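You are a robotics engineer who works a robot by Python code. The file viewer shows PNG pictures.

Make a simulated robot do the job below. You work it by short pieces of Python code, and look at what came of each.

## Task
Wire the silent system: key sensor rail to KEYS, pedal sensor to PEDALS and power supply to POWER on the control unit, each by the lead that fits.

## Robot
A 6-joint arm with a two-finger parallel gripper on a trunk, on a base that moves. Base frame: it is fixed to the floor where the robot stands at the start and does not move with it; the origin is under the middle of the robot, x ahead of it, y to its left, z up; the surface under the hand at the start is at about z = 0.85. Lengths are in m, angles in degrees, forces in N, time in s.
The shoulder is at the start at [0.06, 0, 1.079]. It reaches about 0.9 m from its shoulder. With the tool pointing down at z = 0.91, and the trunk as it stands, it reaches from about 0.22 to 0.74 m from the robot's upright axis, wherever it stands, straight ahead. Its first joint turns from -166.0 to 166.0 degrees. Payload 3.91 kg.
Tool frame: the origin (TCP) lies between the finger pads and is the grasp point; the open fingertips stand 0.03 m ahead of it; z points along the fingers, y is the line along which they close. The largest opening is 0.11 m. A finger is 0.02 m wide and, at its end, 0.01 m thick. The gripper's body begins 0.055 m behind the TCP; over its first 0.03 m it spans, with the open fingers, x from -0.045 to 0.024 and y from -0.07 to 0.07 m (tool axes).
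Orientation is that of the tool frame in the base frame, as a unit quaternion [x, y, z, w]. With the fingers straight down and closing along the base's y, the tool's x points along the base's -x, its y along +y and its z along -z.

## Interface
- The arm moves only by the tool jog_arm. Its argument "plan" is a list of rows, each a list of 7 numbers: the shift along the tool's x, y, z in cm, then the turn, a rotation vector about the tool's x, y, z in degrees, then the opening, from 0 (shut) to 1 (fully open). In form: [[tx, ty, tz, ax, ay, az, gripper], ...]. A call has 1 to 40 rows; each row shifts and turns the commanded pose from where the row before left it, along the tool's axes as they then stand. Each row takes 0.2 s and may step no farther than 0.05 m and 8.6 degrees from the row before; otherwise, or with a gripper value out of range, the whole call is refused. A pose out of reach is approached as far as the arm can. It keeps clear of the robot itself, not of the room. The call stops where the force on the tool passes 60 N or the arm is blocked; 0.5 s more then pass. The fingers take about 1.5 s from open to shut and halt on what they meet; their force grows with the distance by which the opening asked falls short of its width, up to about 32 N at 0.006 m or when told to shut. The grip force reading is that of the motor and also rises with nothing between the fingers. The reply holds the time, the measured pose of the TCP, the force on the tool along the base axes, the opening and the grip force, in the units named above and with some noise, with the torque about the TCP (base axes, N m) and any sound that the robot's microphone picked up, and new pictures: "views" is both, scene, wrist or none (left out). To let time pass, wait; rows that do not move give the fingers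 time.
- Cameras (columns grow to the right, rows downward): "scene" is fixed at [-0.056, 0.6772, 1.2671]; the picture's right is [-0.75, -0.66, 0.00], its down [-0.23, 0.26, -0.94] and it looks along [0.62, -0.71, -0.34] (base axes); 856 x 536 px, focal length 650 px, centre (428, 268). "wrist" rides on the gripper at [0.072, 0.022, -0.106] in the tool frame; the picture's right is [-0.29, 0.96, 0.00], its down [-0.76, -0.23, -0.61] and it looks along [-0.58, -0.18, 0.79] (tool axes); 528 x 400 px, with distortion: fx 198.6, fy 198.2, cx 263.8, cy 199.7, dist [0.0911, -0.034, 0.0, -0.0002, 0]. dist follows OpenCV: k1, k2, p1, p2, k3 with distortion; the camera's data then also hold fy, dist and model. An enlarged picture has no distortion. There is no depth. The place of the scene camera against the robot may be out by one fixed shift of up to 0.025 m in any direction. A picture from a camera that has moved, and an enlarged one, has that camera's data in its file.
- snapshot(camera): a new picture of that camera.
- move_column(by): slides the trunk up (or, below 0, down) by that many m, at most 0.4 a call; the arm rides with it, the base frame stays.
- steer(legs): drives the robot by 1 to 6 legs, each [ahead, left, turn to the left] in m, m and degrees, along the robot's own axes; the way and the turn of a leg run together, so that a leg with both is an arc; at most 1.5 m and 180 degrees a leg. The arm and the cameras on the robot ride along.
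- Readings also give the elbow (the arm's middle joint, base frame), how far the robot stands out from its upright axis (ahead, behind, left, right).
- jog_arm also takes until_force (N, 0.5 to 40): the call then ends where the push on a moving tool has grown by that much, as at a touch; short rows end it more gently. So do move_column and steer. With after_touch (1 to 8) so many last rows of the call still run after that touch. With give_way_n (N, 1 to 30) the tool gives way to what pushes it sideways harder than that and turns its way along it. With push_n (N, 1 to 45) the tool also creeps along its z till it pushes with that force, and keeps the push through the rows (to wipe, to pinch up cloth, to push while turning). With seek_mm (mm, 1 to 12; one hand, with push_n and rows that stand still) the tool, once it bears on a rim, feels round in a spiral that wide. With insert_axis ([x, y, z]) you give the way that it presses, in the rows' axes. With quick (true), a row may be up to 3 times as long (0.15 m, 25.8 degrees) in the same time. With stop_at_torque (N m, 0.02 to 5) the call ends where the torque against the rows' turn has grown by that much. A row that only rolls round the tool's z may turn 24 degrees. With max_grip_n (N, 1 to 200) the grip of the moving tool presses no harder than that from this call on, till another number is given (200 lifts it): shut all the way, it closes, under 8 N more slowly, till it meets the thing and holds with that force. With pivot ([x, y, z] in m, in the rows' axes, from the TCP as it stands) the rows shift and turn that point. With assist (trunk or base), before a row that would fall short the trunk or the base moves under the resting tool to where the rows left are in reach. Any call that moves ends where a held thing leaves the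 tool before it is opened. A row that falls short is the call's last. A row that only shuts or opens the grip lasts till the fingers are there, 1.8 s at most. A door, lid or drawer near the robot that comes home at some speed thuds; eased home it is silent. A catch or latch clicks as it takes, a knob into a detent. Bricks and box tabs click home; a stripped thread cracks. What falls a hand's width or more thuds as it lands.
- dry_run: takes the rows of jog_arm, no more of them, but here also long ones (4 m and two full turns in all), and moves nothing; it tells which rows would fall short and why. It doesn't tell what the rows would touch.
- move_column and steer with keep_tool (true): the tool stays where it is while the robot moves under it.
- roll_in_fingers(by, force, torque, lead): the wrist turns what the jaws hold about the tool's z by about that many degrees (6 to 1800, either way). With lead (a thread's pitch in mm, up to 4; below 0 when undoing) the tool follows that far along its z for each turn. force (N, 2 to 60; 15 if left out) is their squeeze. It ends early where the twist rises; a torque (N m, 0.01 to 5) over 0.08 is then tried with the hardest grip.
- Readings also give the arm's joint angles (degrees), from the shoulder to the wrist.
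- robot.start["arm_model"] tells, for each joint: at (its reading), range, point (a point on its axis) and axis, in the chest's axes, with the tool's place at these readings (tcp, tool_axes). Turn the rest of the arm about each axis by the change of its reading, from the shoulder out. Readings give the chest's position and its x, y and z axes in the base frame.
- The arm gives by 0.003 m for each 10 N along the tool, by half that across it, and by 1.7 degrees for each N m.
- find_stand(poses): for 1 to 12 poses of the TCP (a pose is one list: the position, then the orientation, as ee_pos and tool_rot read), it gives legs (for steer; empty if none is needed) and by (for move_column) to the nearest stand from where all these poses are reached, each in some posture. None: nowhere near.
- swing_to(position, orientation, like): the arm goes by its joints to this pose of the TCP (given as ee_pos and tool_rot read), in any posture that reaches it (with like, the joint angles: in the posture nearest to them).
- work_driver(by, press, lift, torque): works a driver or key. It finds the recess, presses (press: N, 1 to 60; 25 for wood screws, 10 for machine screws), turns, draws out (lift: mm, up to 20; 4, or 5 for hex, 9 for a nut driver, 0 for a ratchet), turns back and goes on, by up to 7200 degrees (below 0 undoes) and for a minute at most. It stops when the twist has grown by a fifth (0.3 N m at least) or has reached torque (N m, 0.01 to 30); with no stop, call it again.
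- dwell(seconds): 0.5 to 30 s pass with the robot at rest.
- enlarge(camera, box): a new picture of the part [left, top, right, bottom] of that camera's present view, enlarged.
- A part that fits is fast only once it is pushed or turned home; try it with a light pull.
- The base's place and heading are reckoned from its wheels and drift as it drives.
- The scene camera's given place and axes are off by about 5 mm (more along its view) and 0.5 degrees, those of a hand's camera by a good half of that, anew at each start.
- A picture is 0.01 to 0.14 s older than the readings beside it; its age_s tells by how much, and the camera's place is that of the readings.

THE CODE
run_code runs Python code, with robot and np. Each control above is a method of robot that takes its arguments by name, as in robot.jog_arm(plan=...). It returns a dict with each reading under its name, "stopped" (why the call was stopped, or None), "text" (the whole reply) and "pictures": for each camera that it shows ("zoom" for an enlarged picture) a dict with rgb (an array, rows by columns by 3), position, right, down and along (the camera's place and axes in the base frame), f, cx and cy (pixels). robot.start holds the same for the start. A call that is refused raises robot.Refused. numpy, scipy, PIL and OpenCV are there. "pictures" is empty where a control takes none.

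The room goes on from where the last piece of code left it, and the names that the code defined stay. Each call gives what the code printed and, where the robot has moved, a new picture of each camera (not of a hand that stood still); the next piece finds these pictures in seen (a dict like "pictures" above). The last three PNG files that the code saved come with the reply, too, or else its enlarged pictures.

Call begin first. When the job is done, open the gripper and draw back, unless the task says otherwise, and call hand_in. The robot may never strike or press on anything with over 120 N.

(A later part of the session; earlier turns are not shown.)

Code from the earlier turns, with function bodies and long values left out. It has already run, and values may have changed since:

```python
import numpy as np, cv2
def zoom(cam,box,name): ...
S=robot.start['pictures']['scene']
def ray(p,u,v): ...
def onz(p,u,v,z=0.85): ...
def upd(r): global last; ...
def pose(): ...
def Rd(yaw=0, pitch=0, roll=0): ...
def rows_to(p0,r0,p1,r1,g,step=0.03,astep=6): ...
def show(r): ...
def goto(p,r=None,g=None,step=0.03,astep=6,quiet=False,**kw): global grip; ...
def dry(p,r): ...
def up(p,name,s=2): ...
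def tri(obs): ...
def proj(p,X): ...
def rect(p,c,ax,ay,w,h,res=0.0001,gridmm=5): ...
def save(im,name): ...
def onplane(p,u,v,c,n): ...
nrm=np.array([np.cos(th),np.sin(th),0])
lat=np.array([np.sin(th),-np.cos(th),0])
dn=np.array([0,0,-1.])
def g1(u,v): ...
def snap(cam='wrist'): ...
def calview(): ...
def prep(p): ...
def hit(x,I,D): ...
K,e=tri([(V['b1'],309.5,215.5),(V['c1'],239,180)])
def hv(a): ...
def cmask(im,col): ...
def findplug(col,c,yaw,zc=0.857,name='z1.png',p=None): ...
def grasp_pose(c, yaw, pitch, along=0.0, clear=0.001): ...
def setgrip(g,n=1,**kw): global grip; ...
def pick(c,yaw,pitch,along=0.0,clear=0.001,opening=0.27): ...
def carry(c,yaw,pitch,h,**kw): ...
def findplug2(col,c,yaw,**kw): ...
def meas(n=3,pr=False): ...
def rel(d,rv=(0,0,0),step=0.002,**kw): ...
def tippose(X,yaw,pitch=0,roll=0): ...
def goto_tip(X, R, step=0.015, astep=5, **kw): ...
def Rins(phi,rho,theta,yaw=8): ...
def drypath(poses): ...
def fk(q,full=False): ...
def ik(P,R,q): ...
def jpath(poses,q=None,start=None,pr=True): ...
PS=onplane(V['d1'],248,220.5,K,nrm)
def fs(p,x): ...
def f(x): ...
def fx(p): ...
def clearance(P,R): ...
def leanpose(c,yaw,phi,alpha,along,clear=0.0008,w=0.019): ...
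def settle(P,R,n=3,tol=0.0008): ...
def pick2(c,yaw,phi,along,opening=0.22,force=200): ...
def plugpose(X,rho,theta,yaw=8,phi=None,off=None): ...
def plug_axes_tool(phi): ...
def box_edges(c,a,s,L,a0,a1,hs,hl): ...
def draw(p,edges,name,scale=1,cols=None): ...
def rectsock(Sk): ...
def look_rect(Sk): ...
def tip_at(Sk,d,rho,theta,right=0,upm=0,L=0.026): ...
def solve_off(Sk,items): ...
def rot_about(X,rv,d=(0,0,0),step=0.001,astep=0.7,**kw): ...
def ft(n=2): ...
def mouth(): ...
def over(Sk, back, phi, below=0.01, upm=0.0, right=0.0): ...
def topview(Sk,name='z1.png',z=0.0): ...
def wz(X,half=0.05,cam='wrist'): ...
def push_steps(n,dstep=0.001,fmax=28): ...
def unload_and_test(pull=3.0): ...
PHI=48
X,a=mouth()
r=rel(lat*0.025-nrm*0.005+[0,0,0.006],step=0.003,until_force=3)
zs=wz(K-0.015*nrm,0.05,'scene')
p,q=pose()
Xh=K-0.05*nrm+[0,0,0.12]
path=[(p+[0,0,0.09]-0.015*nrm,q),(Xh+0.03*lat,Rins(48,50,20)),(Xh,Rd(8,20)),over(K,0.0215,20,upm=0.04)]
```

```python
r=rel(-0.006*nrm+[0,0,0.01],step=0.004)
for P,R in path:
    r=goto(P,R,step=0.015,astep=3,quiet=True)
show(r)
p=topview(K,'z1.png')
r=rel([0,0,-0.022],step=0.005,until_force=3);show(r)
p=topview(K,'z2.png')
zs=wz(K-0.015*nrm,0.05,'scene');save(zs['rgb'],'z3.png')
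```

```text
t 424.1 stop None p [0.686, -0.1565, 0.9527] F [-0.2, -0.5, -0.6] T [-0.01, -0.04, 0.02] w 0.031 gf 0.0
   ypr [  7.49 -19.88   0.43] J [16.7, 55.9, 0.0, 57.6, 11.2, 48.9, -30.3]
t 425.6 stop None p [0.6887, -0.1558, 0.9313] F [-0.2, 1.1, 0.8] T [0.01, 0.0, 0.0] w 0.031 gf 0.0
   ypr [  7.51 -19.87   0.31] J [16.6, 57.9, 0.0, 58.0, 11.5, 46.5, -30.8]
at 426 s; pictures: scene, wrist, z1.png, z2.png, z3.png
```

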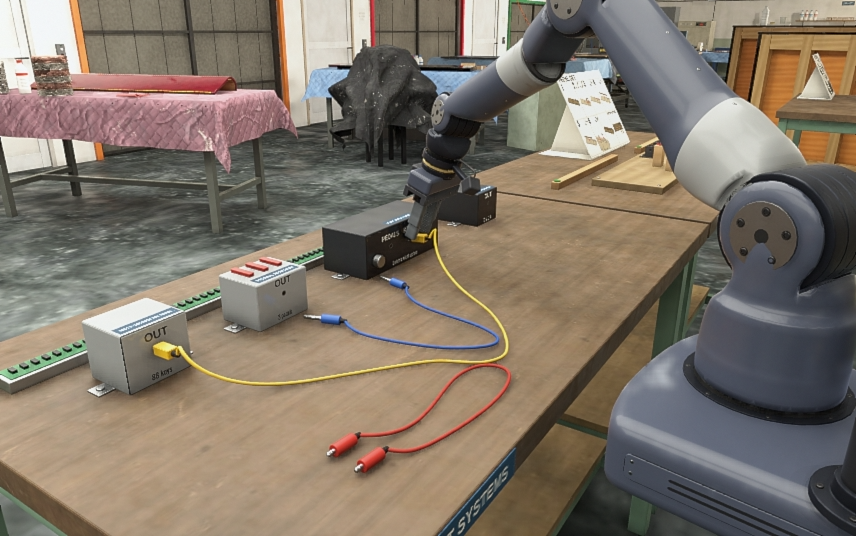

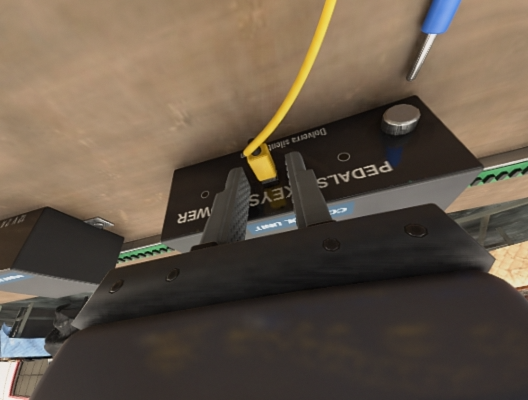

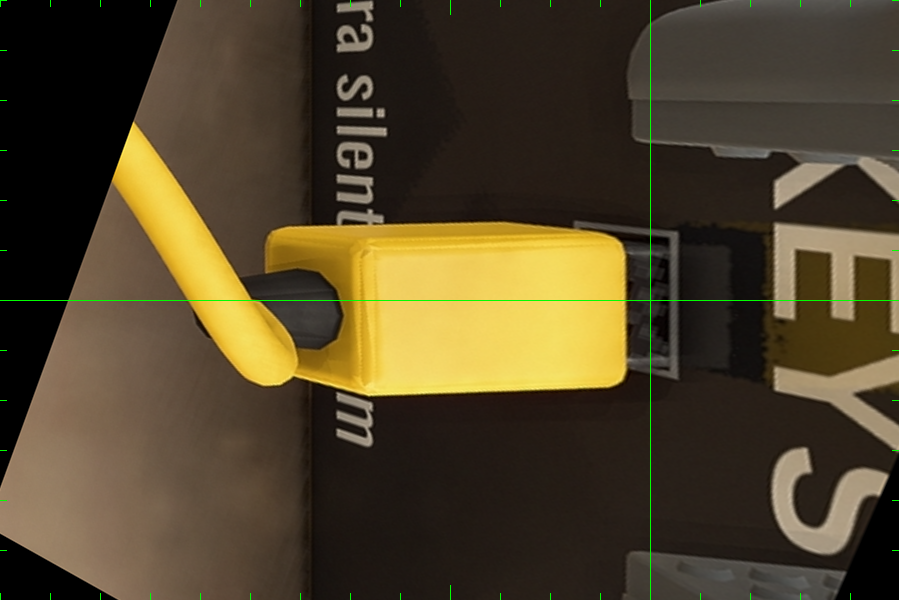

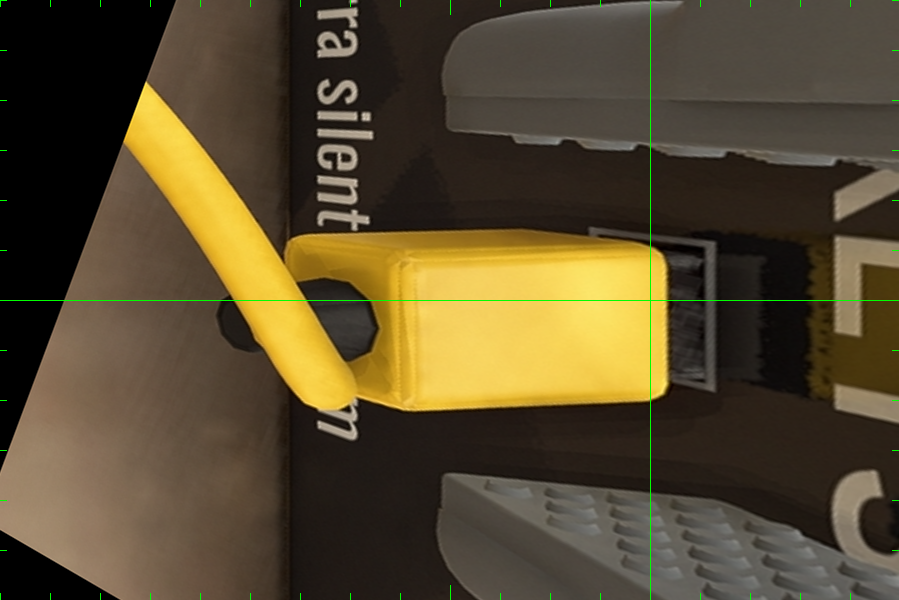

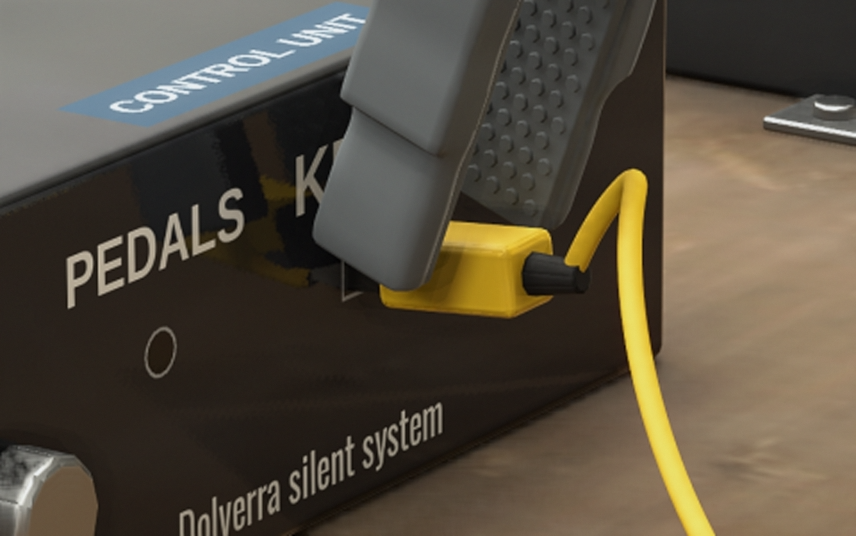

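```python
r=rel(-0.0018*nrm+0.0006*lat+[0,0,-0.018],rv=(0,0,0.4),step=0.003,until_force=3);show(r)
r=setgrip(0.0,5);show(r);ft()
def push_home(n=26,dstep=0.001,fmax=24,after=2):
    k=None
    for i in range(n):
        r=rel(nrm*dstep,step=0.0005); F=np.array(r['wrist_force'])
        snd=[l for l in r['text'].split('\n') if 'heard' in l]
        print(i,'F %.1f %.1f %.1f'%(F@nrm,F@lat,F[2]),r['wrist_torque'],'in %.1f'%((np.array(r['ee_pos'])-K)@nrm*1000),snd or '',r['stopped'] or '')
        if snd and k is None: k=i
        if -F@nrm>fmax or r['stopped'] or abs(F@lat)>9 or abs(F[2])>9 or (k is not None and i>=k+after and -F@nrm>15): break
    return k
k=push_home()
p=topview(K,'z1.png')
zs=wz(K-0.015*nrm,0.05,'scene');save(zs['rgb'],'z2.png')
```

```text
t 427.3 stop None p [0.6849, -0.1585, 0.9137] F [0.7, -0.1, 1.1] T [0.0, -0.04, -0.01] w 0.031 gf 0.0
   ypr [  7.97 -19.87   0.35] J [16.9, 59.3, 0.0, 58.6, 12.2, 44.8, -32.4]
t 428.9 stop None p [0.6844, -0.1581, 0.9137] F [-3.2, 0.6, -0.3] T [-0.02, 0.04, -0.02] w 0.0137 gf 31.7
   ypr [  8.11 -19.86   0.21] J [16.9, 59.2, 0.0, 58.7, 12.0, 44.6, -32.2]
F in/right/up -2.6 -0.7 0.7  T about in/right/up 0.03 -0.02 0.03 p [0.6844, -0.1581, 0.9137]
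0 F -2.7 -1.0 0.1 [-0.02, 0.03, -0.01] in -31.6  
1 F -4.9 0.2 1.6 [-0.02, 0.04, 0.04] in -31.3  
2 F -6.2 1.7 -0.3 [-0.03, 0.05, -0.04] in -29.0  
3 F -7.9 -0.3 -0.4 [-0.02, 0.12, 0.01] in -28.8  
4 F -9.0 0.2 -0.1 [-0.04, 0.1, 0.0] in -28.7  
5 F -11.4 -2.1 1.8 [0.0, 0.1, 0.05] in -29.2  
6 F -13.5 0.0 2.2 [-0.04, 0.11, 0.03] in -28.1  
7 F -11.9 0.2 3.5 [0.02, 0.04, 0.01] in -27.7  
8 F -14.0 -1.6 0.9 [-0.01, 0.08, 0.04] in -28.2  
9 F -12.3 0.3 1.9 [-0.05, 0.06, 0.03] in -26.6  
10 F -12.8 -1.6 2.4 [-0.01, 0.07, 0.06] in -26.2  
11 F -14.6 -1.5 1.5 [0.0, 0.12, 0.04] in -26.1 ['heard: snap'] 
12 F -14.6 -1.6 -0.2 [0.02, 0.08, 0.08] in -24.7  
13 F -18.4 -1.8 1.1 [0.0, 0.15, 0.04] in -24.4
at 441 s; pictures: scene, wrist, z1.png, z2.png
```

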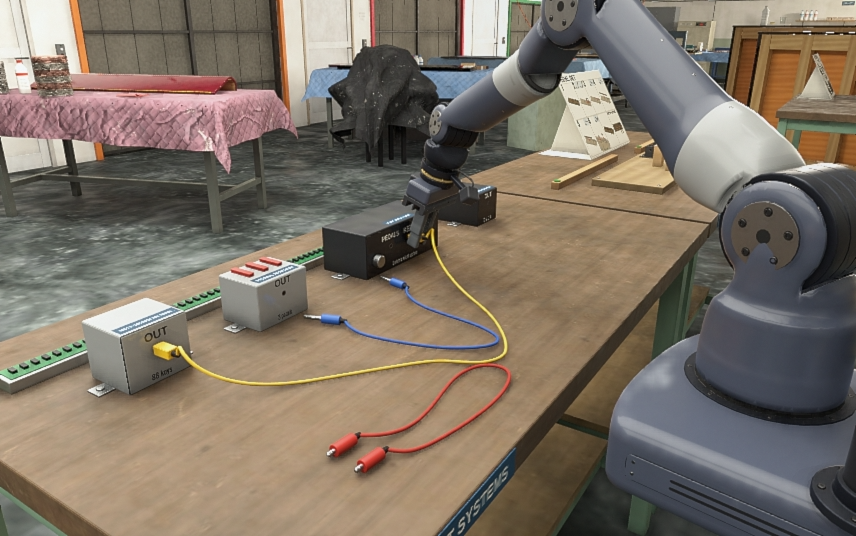

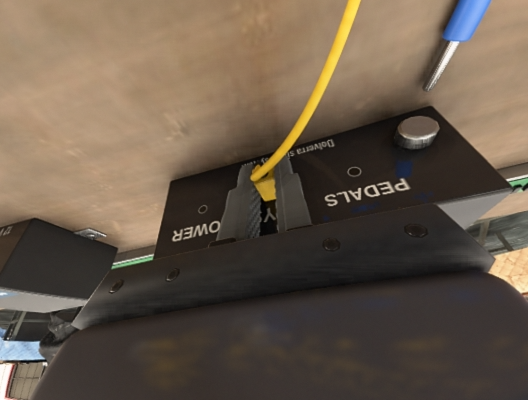

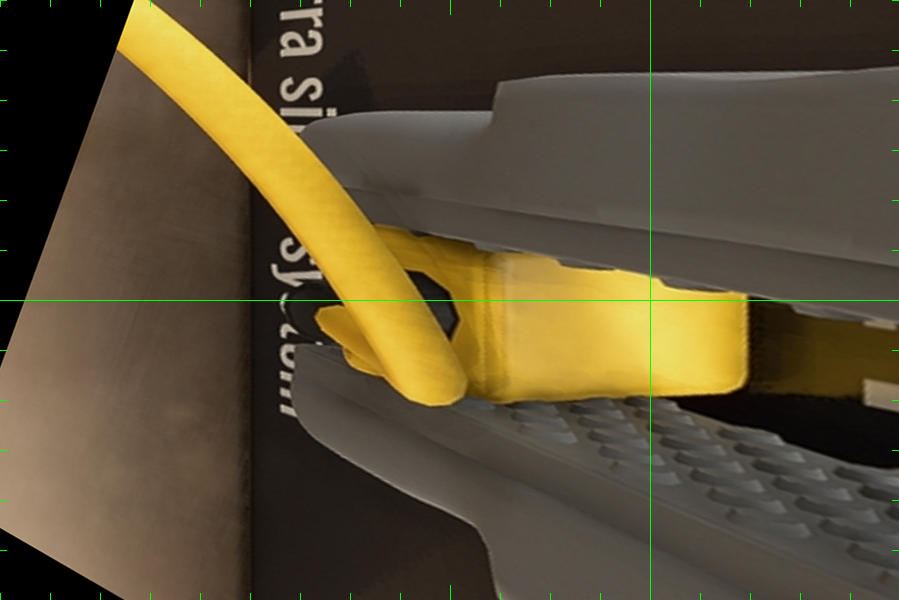

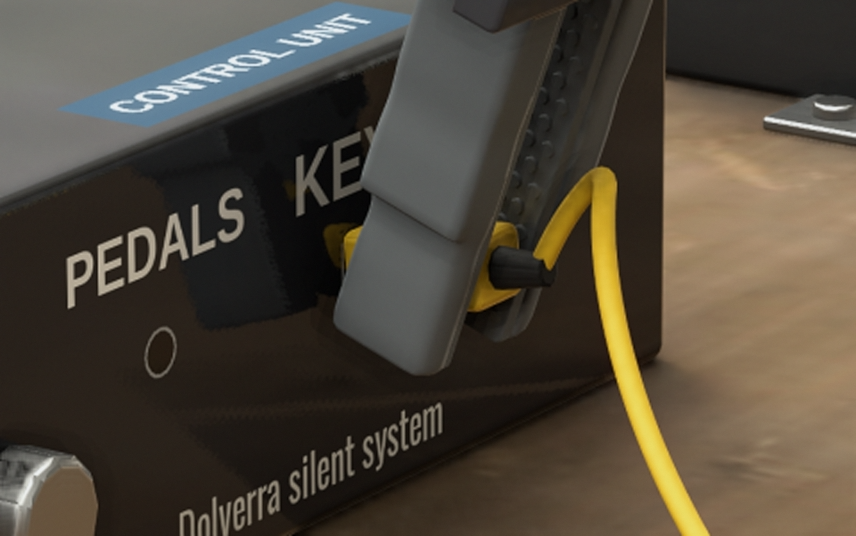

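```python
unload_and_test(2.5)
r=setgrip(0.28,3)
r=rel([0,0,0.05]-0.003*nrm,step=0.006,until_force=3);show(r)
zs=wz(K-0.015*nrm,0.05,'scene');save(zs['rgb'],'z2.png')
SS=fx(S);g1_=onz(SS,331,320,0.857);print(g1_,onz(SS,307,316,0.857))
r=goto([0.64,-0.10,1.0],Rd(8,20),quiet=True)
r=goto([0.59,0.12,0.98],Rd(15,15),quiet=True)
r=carry(g1_,20,15,0.04,g=0.3)
cb1,yb1,p=findplug2('blue',g1_,20)
```

```text
0 F in -19.3 in -24.3 [] | 1 F in -16.3 in -24.4 [] | 2 F in -9.6 in -24.4 [] | 3 F in -10.4 in -24.4 [] | 4 F in -6.4 in -24.4 [] | 5 F in -5.5 in -24.5 [] | 6 F in 0.1 in -24.5 [] | 7 F in 0.3 in -24.6 [] | 8 F in 4.9 in -24.6 [] | 
F in/right/up 5.1 1.0 0.3  T about in/right/up 0.04 0.15 -0.03 p [0.6911, -0.156, 0.9132]
F in/right/up -3.6 -0.7 0.1  T about in/right/up 0.02 0.13 -0.01 p [0.6912, -0.1561, 0.9133]
t 453.4 stop None p [0.6909, -0.158, 0.9614] F [0.1, -1.1, -0.5] T [0.01, -0.01, 0.01] w 0.0308 gf 0.0
   ypr [  8.12 -20.     0.2 ] J [16.6, 55.7, 0.0, 56.3, 10.9, 50.3, -30.4]
[0.6104 0.1333 0.857 ] [0.6477 0.1476 0.857 ]
t 458.3 stop None p [0.6043, 0.1314, 0.9237] F [-0.8, -0.6, 0.2] T [-0.03, 0.05, -0.01] w 0.0329 gf 0.1
   ypr [ 19.88 -15.01  -0.18] J [-13.0, 48.3, 0.0, 77.8, 2.6, 38.9, -8.7]
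blue centre [0.6149 0.132  0.857 ] yaw 26.9 size mm 32.4 14.0
at 458 s; pictures: scene, wrist, z2.png, z1.png
```

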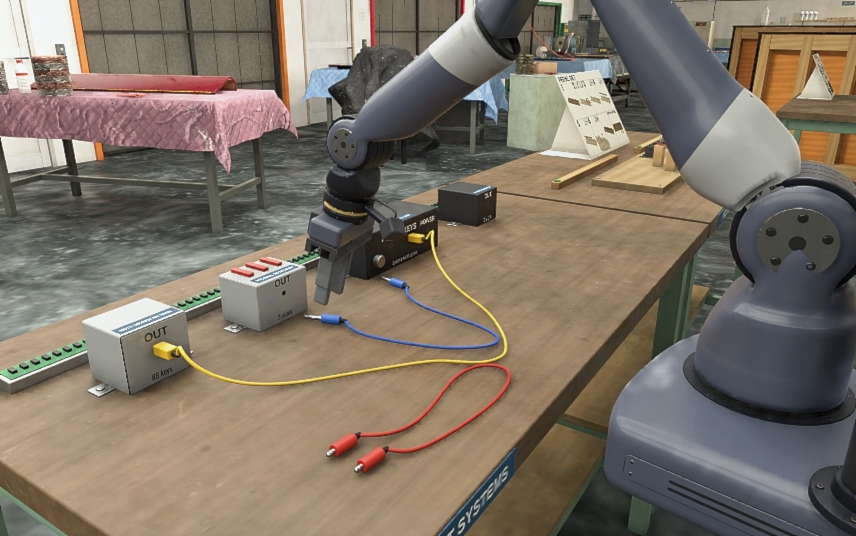

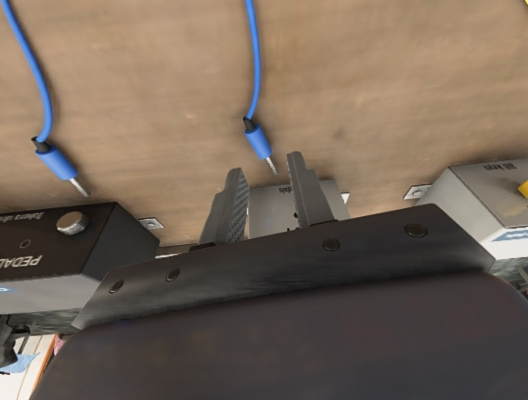

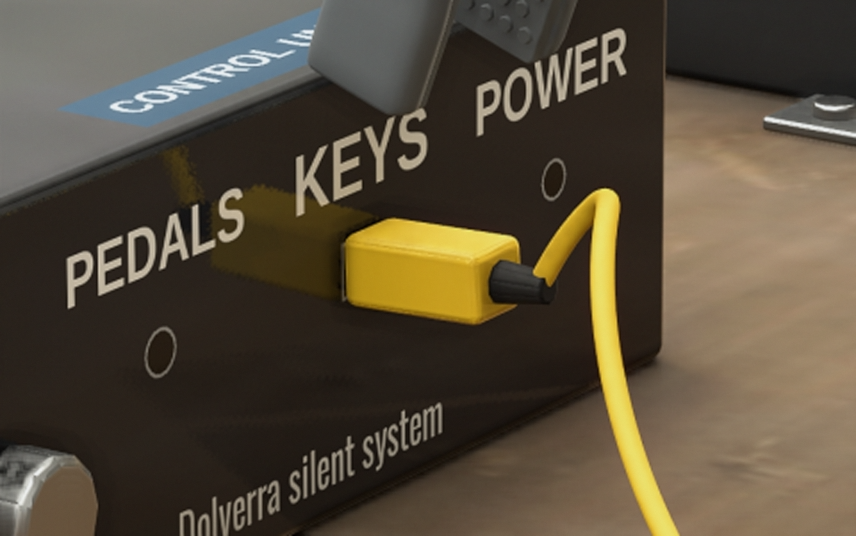

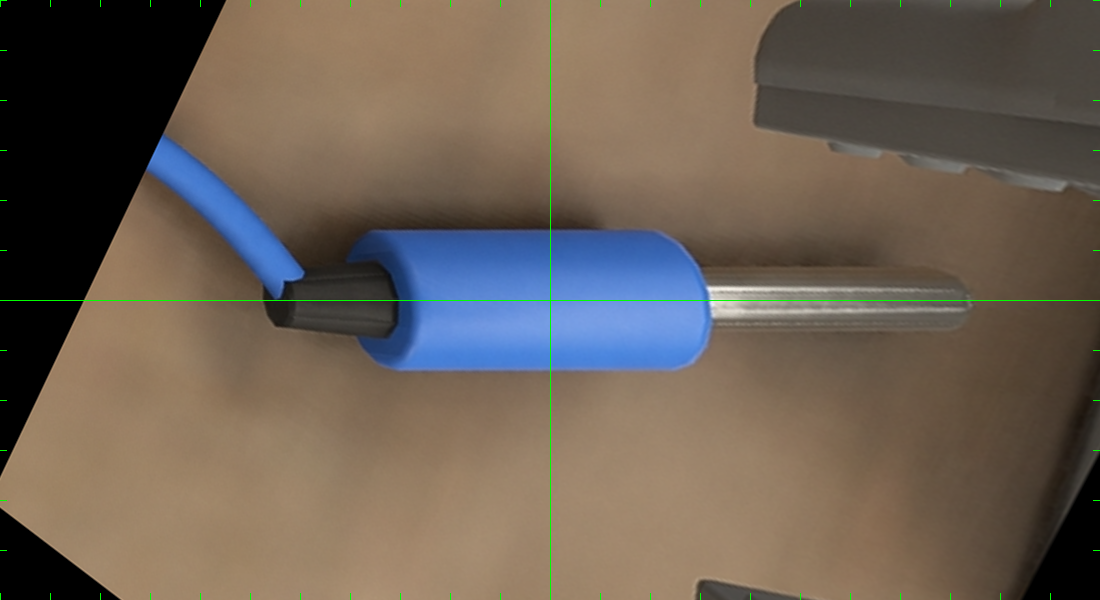

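```python
cb1=cb1-0.0026*hv(yb1)
PHI=15
ct=pick2(cb1,yb1,PHI,-0.0095)
def circ(c,u,v,r,n=16):
    pts=[c+r*(np.cos(t)*u+np.sin(t)*v) for t in np.linspace(0,2*np.pi,n+1)]
    return [(pts[i],pts[i+1]) for i in range(n)]
def look_round(Sk,Lt,rp,rs,half=0.05):
    upd(robot.dwell(seconds=0.5));p,q=pose();a,s,L=[q.apply(v) for v in plug_axes_tool(PHI)];c=p+q.apply(ct)
    E=circ(c-0.014*a,s,L,0.007)+circ(c+0.014*a,s,L,0.007)+circ(c+(Lt-0.0015)*a,s,L,rp)+[(c-0.024*a,c+Lt*a)]
    tip=c+a*Lt; d=tip-Sk; cur=np.array([d@nrm,d@lat,d[2]])*1000
    print('tip rel socket mm in/right/up',cur.round(1),'axis in/right/up',np.array([a@nrm,a@lat,a[2]]))
    zs=wz((c+Sk)/2,half,'scene');zw=wz((c+Sk)/2,0.04)
    So=circ(Sk,lat,dn,rs);cols=[(255,0,255)]*len(E)+[(0,255,255)]*len(So)
    draw(zs,E+So,'z1.png',1,cols);draw(zw,E+So,'z2.png',2,cols);save(zs['rgb'],'z3.png')
    print('scene px: socket',proj(zs,Sk)[0].round(1),'tip',proj(zs,tip)[0].round(1),' wrist px(2x): socket',(proj(zw,Sk)[0]*2+.5).round(1),'back centre',(proj(zw,c-0.014*a)[0]*2+.5).round(1),'boot end',(proj(zw,c-0.024*a)[0]*2+.5).round(1))
    return zs,zw,cur
LB=0.0445
r=rel([0,0,0.02]-0.004*nrm,step=0.006)
P,R=tip_at(PS,-0.012,0,0,L=LB)
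r=goto(P-0.01*nrm,R,step=0.008,astep=3,quiet=True)
r=goto(P,R,step=0.004,until_force=3)
zs,zw,cur=look_round(PS,LB,0.0032,0.0037)
```

```text
body to face 0.0416 to bench 0.0785; cam to face 0.1447 to bench 0.0936; 
settle 2 err mm [-1.1  0.4 -1. ] deg [ 0.01 -0.47  0.16]
settle 2 err mm [ 0.2 -0.9  0.5] deg [ 0.17  0.18 -0.4 ]
t 469.2 stop stopped in row 10: the force on the tool changed by as much as was asked; the commanded pose now lies on the row's line, as far along as the tool got p [0.6043, 0.1278, 0.8819] F [0.5, 0.3, -0.1] T [0.0, -0.01, 0.01] w 0.0239 gf 0.0
   ypr [ 27.33 -15.11  -0.13] J [-11.6, 52.9, 0.0, 78.0, 6.9, 34.6, -20.8]
t 471.1 stop None p [0.6045, 0.1278, 0.8822] F [0.2, -0.2, 0.8] T [0.03, -0.04, -0.01] w 0.0121 gf 32.4
   ypr [ 27.32 -14.96  -0.21] J [-11.6, 52.9, 0.0, 77.9, 6.8, 34.8, -20.7]
target [0.6058 0.1274 0.8821]
centre in tool [-0.0018 -0.0009  0.0266]
t 475.2 stop None p [0.6055, 0.1623, 0.9172] F [0.6, -1.0, -0.1] T [0.01, 0.06, 0.05] w 0.0121 gf 32.3
   ypr [  7.97 -14.98   0.11] J [-17.2, 49.9, 0.0, 75.7, -3.4, 39.6, 11.4]
tip rel socket mm in/right/up [-11.8  -1.5  -1.7] axis in/right/up [ 1.      0.0001 -0.0003]
scene px: socket [285.1 219.5] tip [341.1 253.4]  wrist px(2x): socket [599.8 611.4] back centre [371.2  -1.8] boot end [ 320.3 -125.9]
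at 476 s; pictures: scene, wrist, z1.png, z2.png, z3.png
```

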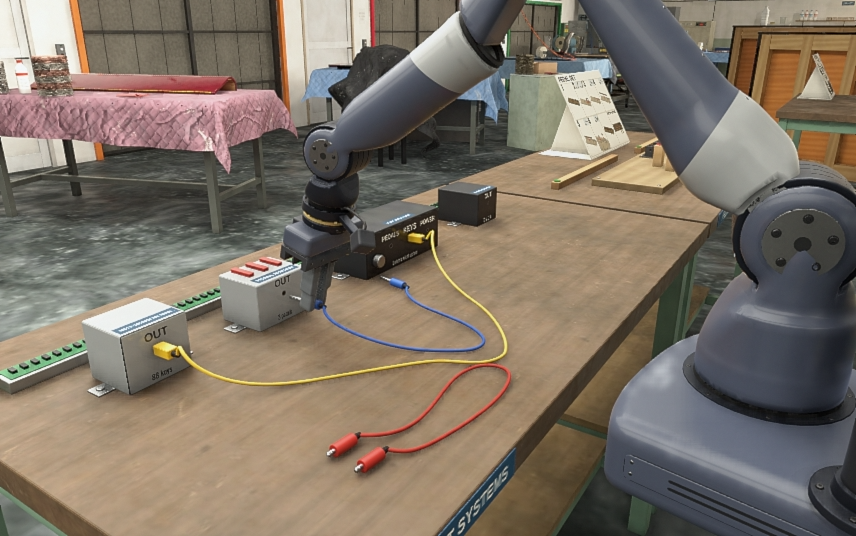

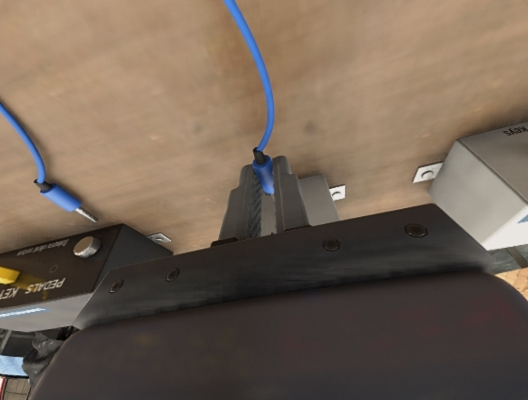

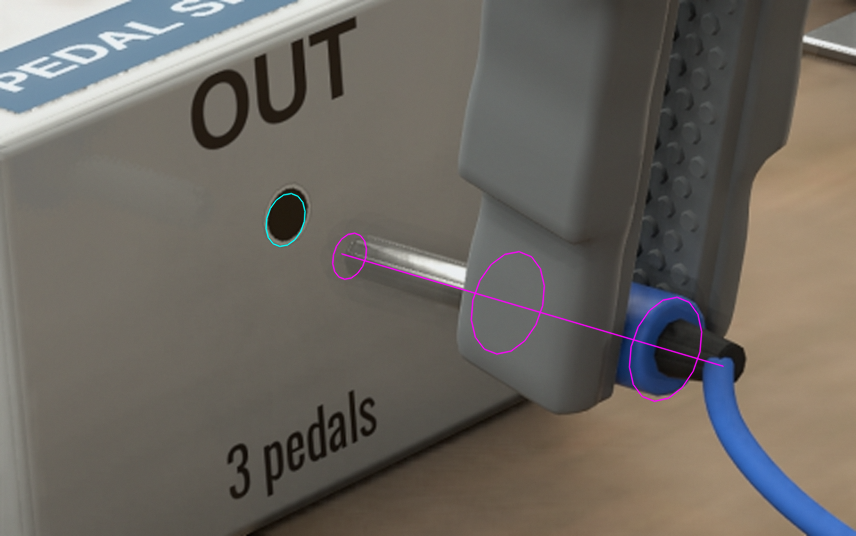

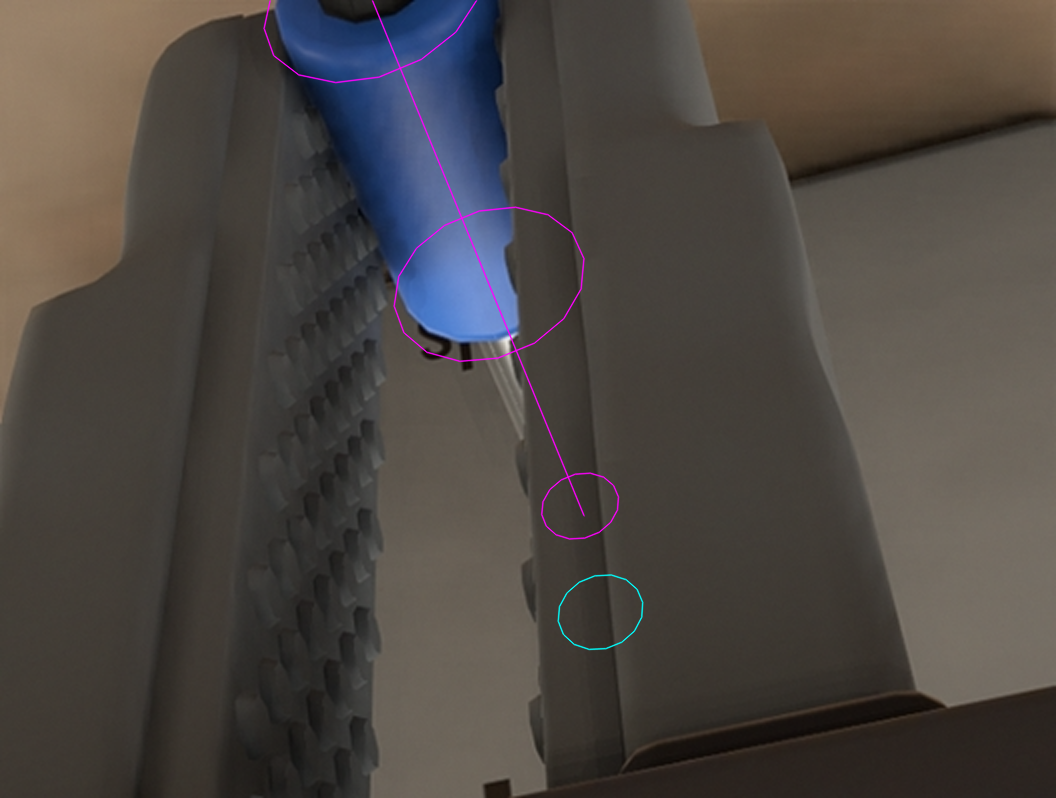

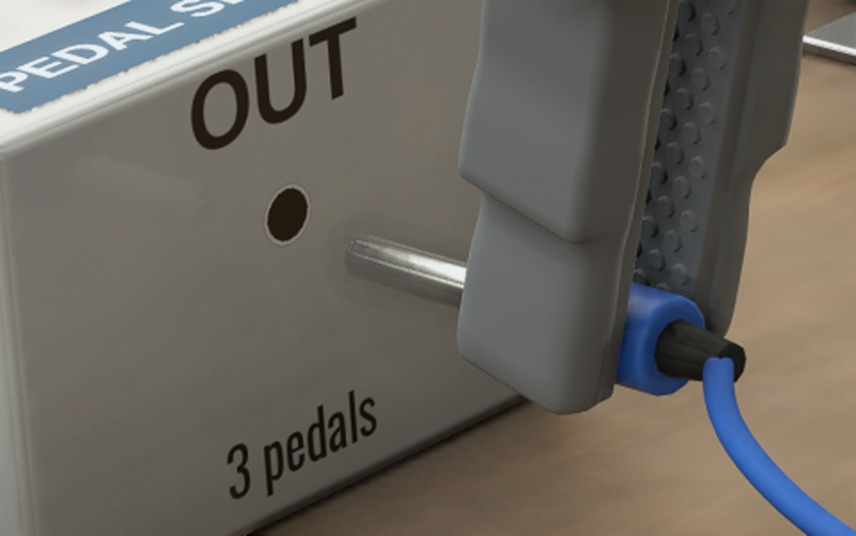

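```python
PS=PS+np.array([0,0,0.0009])
r=rel([0,0,0.0025]-lat*0.008,step=0.002);show(r)
zs,zw,cur=look_round(PS,LB,0.0032,0.0037)
```

```text
t 476.9 stop None p [0.602, 0.1691, 0.9192] F [-0.1, -0.6, 0.8] T [-0.01, 0.02, -0.01] w 0.0121 gf 32.4
   ypr [  7.97 -14.98   0.11] J [-18.0, 49.7, 0.0, 75.6, -3.7, 39.9, 12.5]
tip rel socket mm in/right/up [-14.5  -8.6  -0.7] axis in/right/up [ 1.      0.0001 -0.0003]
scene px: socket [295.4 213.4] tip [327.8 261.4]  wrist px(2x): socket [554.3 631.9] back centre [397.  -13.8] boot end [ 345.3 -139.8]
at 477 s; pictures: scene, wrist, z1.png, z2.png, z3.png
```

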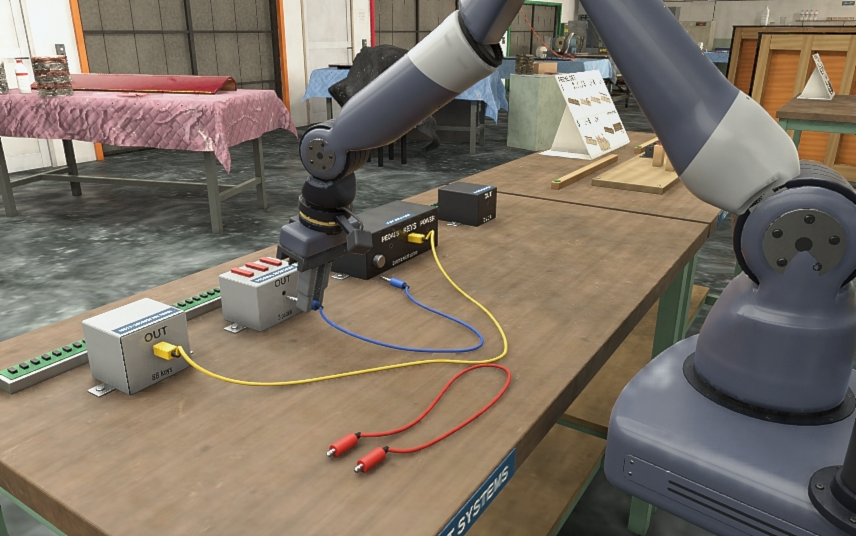

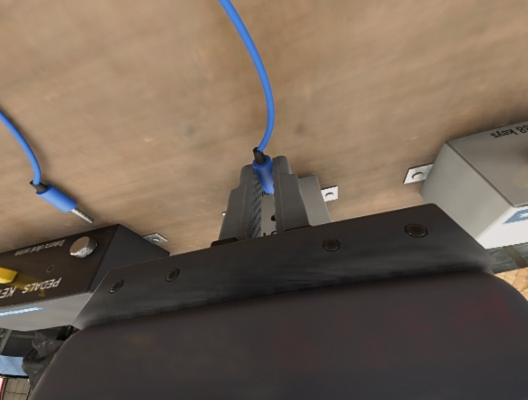

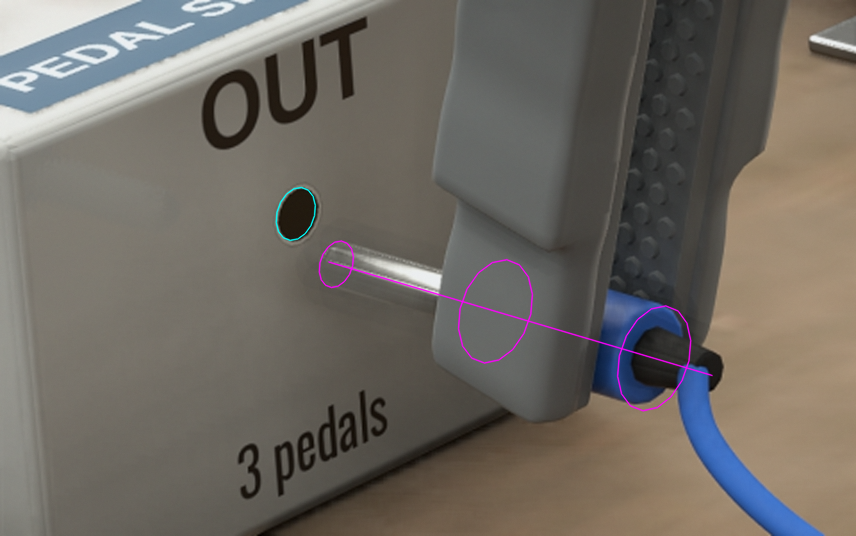

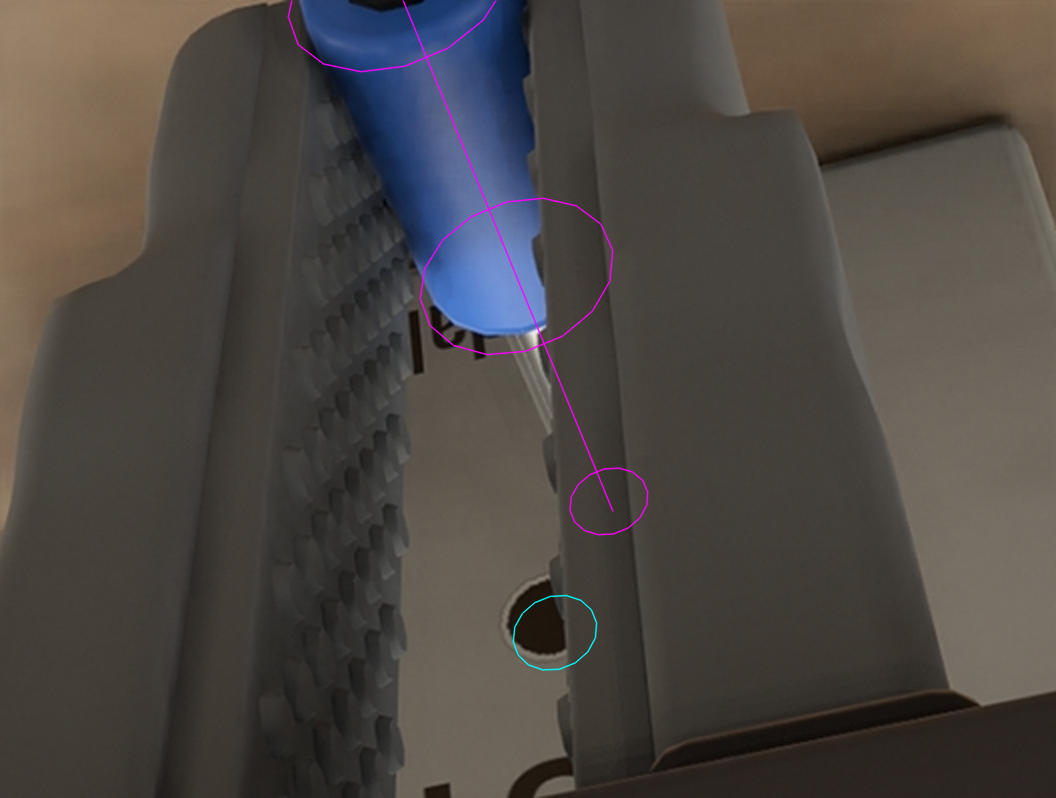

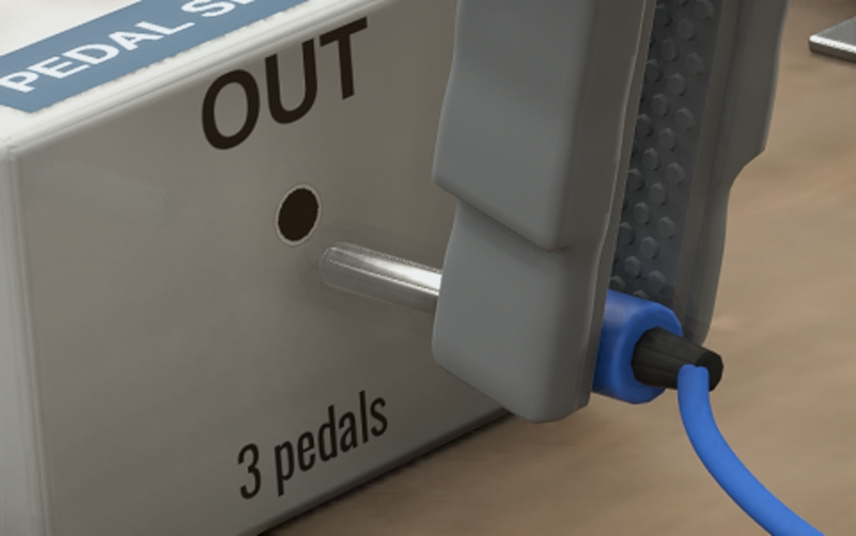

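```python
e=solve_off(PS,[(zs,(4.5,-3),1),(zw,(-1,1),2)])
cur=cur-e;print('tip now',cur)
def mv(d,rv=(0,0,0),about=None,**kw):
    D=(nrm*d[0]+lat*d[1]+np.array([0,0,d[2]]))/1000
    if about is None: return rel(D,rv,step=0.0012,**kw)
    return rot_about(about,rv,D,step=0.0012,**kw)
def tipnow(Lt):
    p,q=pose();return p+q.apply(ct+plug_axes_tool(PHI)[0]*Lt)
r=mv(np.array([-2.5,0,0])-cur,rv=lat*1.1,about=tipnow(LB),until_force=2.5);show(r)
zs,zw,cur=look_round(PS,LB,0.0032,0.0037)
```

```text
socket offset mm in/right/up [-1.   -0.08  0.7 ] res [-0.   -0.01 -0.   -0.01]
tip now [-13.48    -8.4745  -1.4373]
t 480.2 stop None p [0.6144, 0.1621, 0.9209] F [0.0, -0.1, 0.5] T [0.0, 0.0, 0.0] w 0.0121 gf 32.1
   ypr [  7.58 -16.27   0.42] J [-17.1, 50.2, 0.0, 74.5, -3.5, 39.2, 11.8]
tip rel socket mm in/right/up [-2.8  0.2  2.3] axis in/right/up [0.9997 0.0054 0.0222]
scene px: socket [308.2 240.7] tip [322.9 229.4]  wrist px(2x): socket [616.8 569.1] back centre [400.5  63.5] boot end [350.1 -59.1]
at 481 s; pictures: scene, wrist, z1.png, z2.png, z3.png
```

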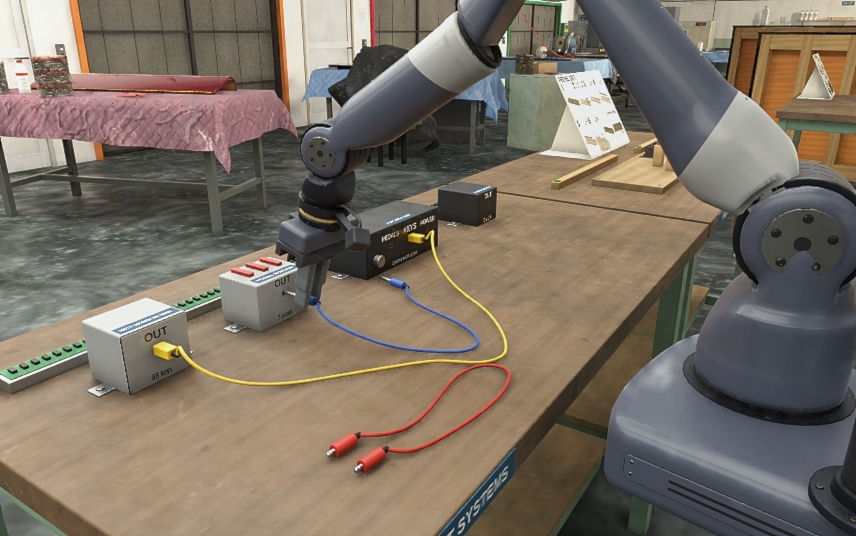

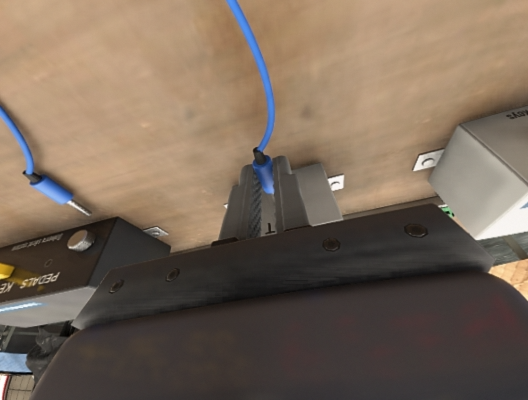

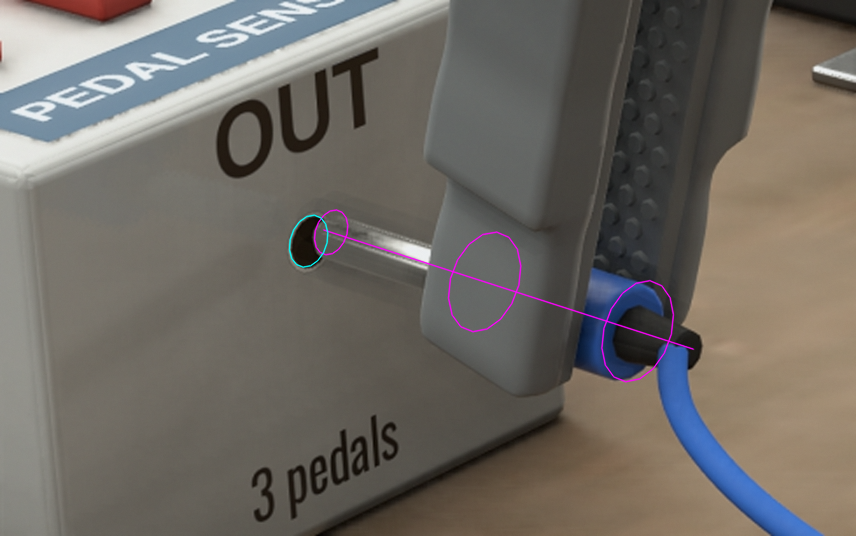

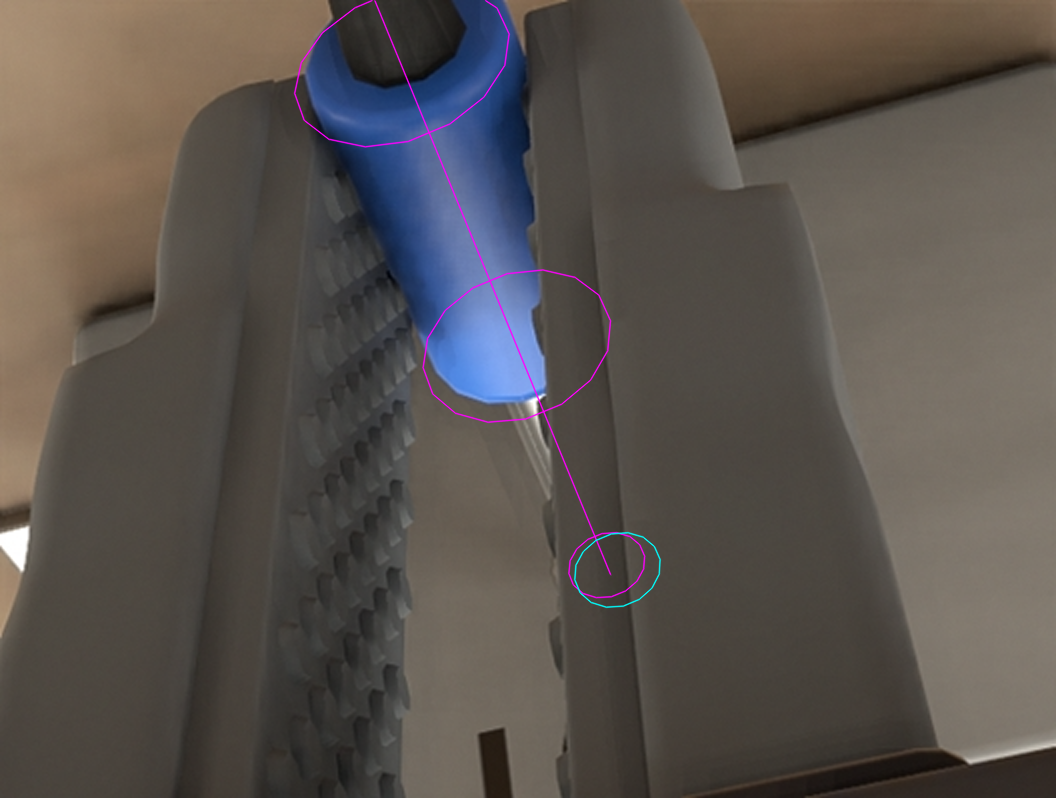

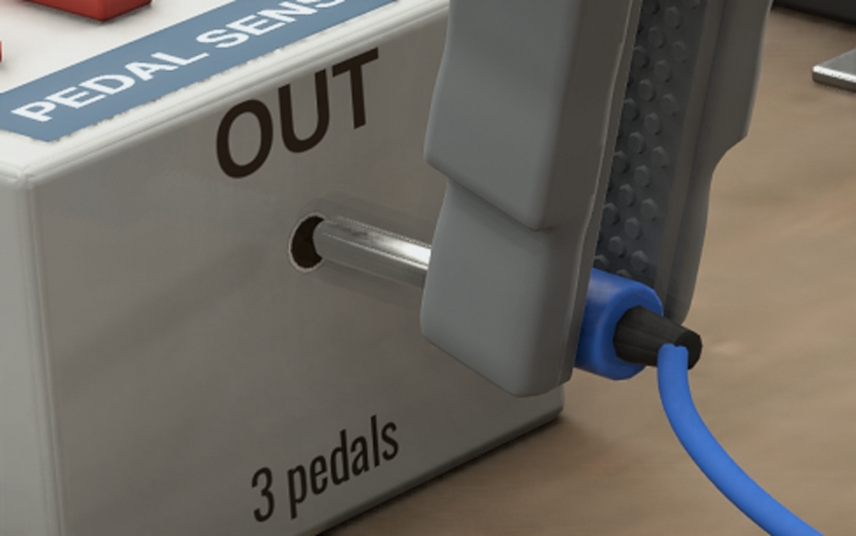

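```python
def feed(n,dstep=0.001,fmax=8,after=2,gain=0.00012,dead=1.5):
    k=None;corr=np.zeros(3)
    for i in range(n):
        r=rel(nrm*dstep+corr,step=0.0006); F=np.array(r['wrist_force'])
        snd=[l for l in r['text'].split('\n') if 'heard' in l]
        print(i,'F %.1f %.1f %.1f'%(F@nrm,F@lat,F[2]),r['wrist_torque'],'in %.1f'%((np.array(r['ee_pos'])-K)@nrm*1000),snd or '',r['stopped'] or '')
        fl=F@lat;fz=F[2]
        corr=lat*gain*fl*(abs(fl)>dead)+np.array([0,0,gain*fz*(abs(fz)>dead)])
        if snd and k is None: k=i
        if -F@nrm>fmax or r['stopped'] or abs(fl)>9 or abs(fz)>9 or (k is not None and i>=k+after and -F@nrm>15): break
    return k
r=mv([0,0,-1.2],rv=(0,0,0.3),about=tipnow(LB))
k=feed(12,fmax=7)
zs=wz(PS-0.015*nrm,0.05,'scene');save(zs['rgb'],'z1.png')
```

```text
0 F -0.7 0.5 0.4 [-0.01, 0.01, 0.0] in -53.0  
1 F 0.7 0.9 -0.4 [0.01, 0.03, 0.01] in -54.0  
2 F -0.4 0.2 -0.6 [0.0, 0.01, 0.01] in -54.0  
3 F -0.8 -0.1 -0.9 [-0.02, -0.01, -0.02] in -51.3  
4 F 0.4 -0.1 0.5 [-0.03, 0.0, -0.05] in -50.7  
5 F -0.0 1.6 0.0 [0.01, 0.04, -0.04] in -50.2  
6 F -1.5 2.0 -3.0 [-0.08, 0.09, -0.07] in -49.2  
7 F -1.1 1.3 -0.7 [-0.04, 0.1, -0.03] in -47.6  
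8 F -1.1 0.2 -2.0 [-0.03, 0.13, 0.0] in -46.7  
9 F -1.5 0.7 -2.8 [-0.01, 0.15, 0.07] in -46.6  
10 F -0.7 0.4 -0.3 [-0.01, 0.07, -0.03] in -44.6  
11 F -1.3 0.7 -0.8 [-0.03, 0.06, -0.09] in -43.5
at 489 s; pictures: scene, wrist, z1.png
```

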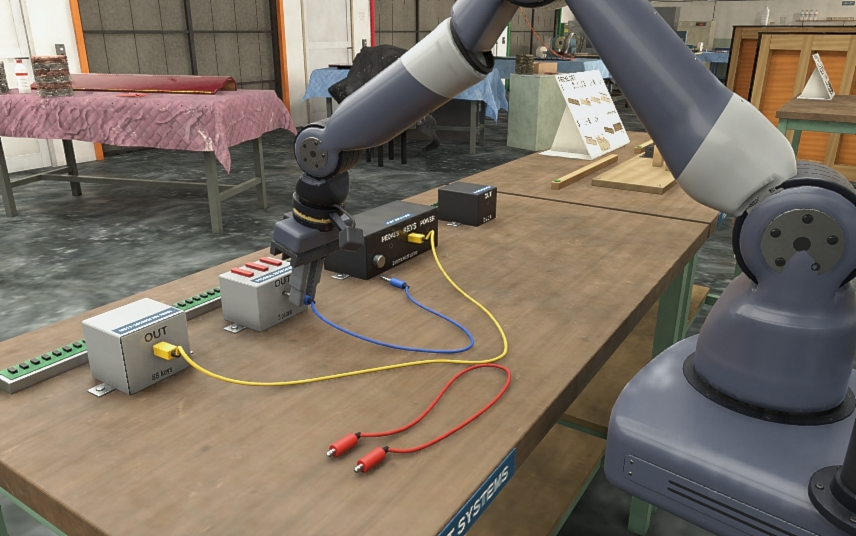

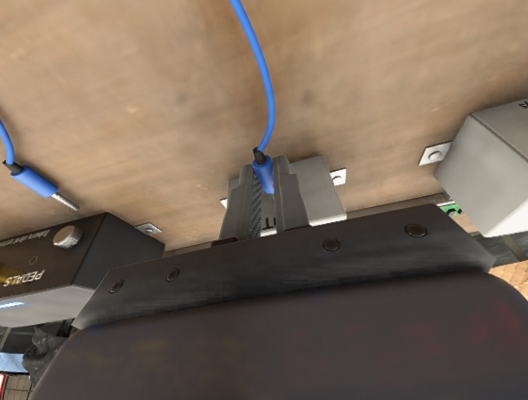

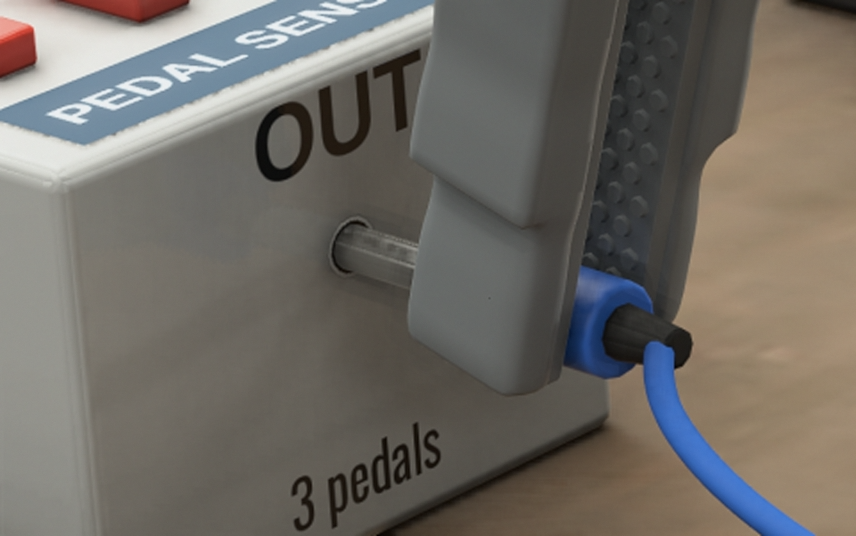

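```python
k=feed(36,fmax=23)
zs=wz(PS-0.015*nrm,0.05,'scene');save(zs['rgb'],'z1.png')
p=topview(PS,'z2.png')
```

```text
0 F -0.5 1.3 -2.1 [-0.03, 0.09, -0.09] in -43.5  
1 F -2.0 1.3 -0.4 [-0.02, 0.04, -0.06] in -41.5  
2 F -2.7 1.7 0.0 [-0.05, 0.09, -0.1] in -41.0  
3 F -4.1 1.1 -1.1 [-0.04, 0.07, -0.01] in -40.0  
4 F -4.1 1.6 -1.3 [-0.03, 0.04, -0.03] in -38.8  
5 F -3.1 0.3 -2.1 [-0.03, 0.17, 0.0] in -38.4  
6 F -2.8 -0.9 -0.3 [0.01, 0.14, 0.04] in -37.8  
7 F -2.5 -1.5 -1.2 [-0.02, 0.08, 0.09] in -37.7  
8 F -2.7 -1.8 -1.6 [0.07, 0.14, 0.05] in -35.4  
9 F -2.9 -1.1 -1.9 [-0.01, 0.12, 0.04] in -35.0  
10 F -3.6 -0.0 -1.8 [-0.03, 0.16, 0.02] in -34.9  
11 F -5.3 0.1 -1.5 [-0.03, 0.15, -0.04] in -33.9  
12 F -5.7 1.6 -0.8 [-0.03, 0.18, -0.07] in -33.6  
13 F -7.5 1.3 0.3 [-0.09, 0.17, -0.11] in -34.0  
14 F -9.5 0.6 0.9 [-0.07, 0.21, -0.03] in -33.6  
15 F -10.0 2.5 -0.6 [-0.09, 0.21, -0.12] in -33.3  
16 F -12.3 0.5 0.7 [-0.03, 0.3, -0.03] in -32.8  
17 F -8.7 0.8 0.0 [-0.03, 0.22, 0.03] in -28.6  
18 F -9.2 -0.7 0.6 [-0.04, 0.24, 0.03] in -28.5  
19 F -9.9 -0.3 0.3 [-0.02, 0.24, 0.02] in -27.9  
20 F -9.1 -1.5 0.3 [0.0, 0.23, 0.07] in -26.9  
21 F -8.4 -0.4 0.1 [0.01, 0.21, 0.0] in -24.2  
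22 F -9.0 -0.1 -0.1 [-0.02, 0.23, 0.01] in -24.0  
23 F -8.9 -0.2 -1.7 [0.0, 0.3, 0.03] in -22.6 ['heard: snap'] 
24 F -10.0 -1.5 0.1 [-0.02, 0.33, 0.07] in -22.1  
25 F -13.9 -3.0 -1.2 [0.04, 0.4, 0.08] in -21.4  
26 F -14.5 -1.1 0.8 [-0.05, 0.3, -0.02] in -21.4  
27 F -18.8 -0.5 1.1 [-0.01, 0.36, -0.01] in -21.4
at 505 s; pictures: scene, wrist, z1.png, z2.png
```

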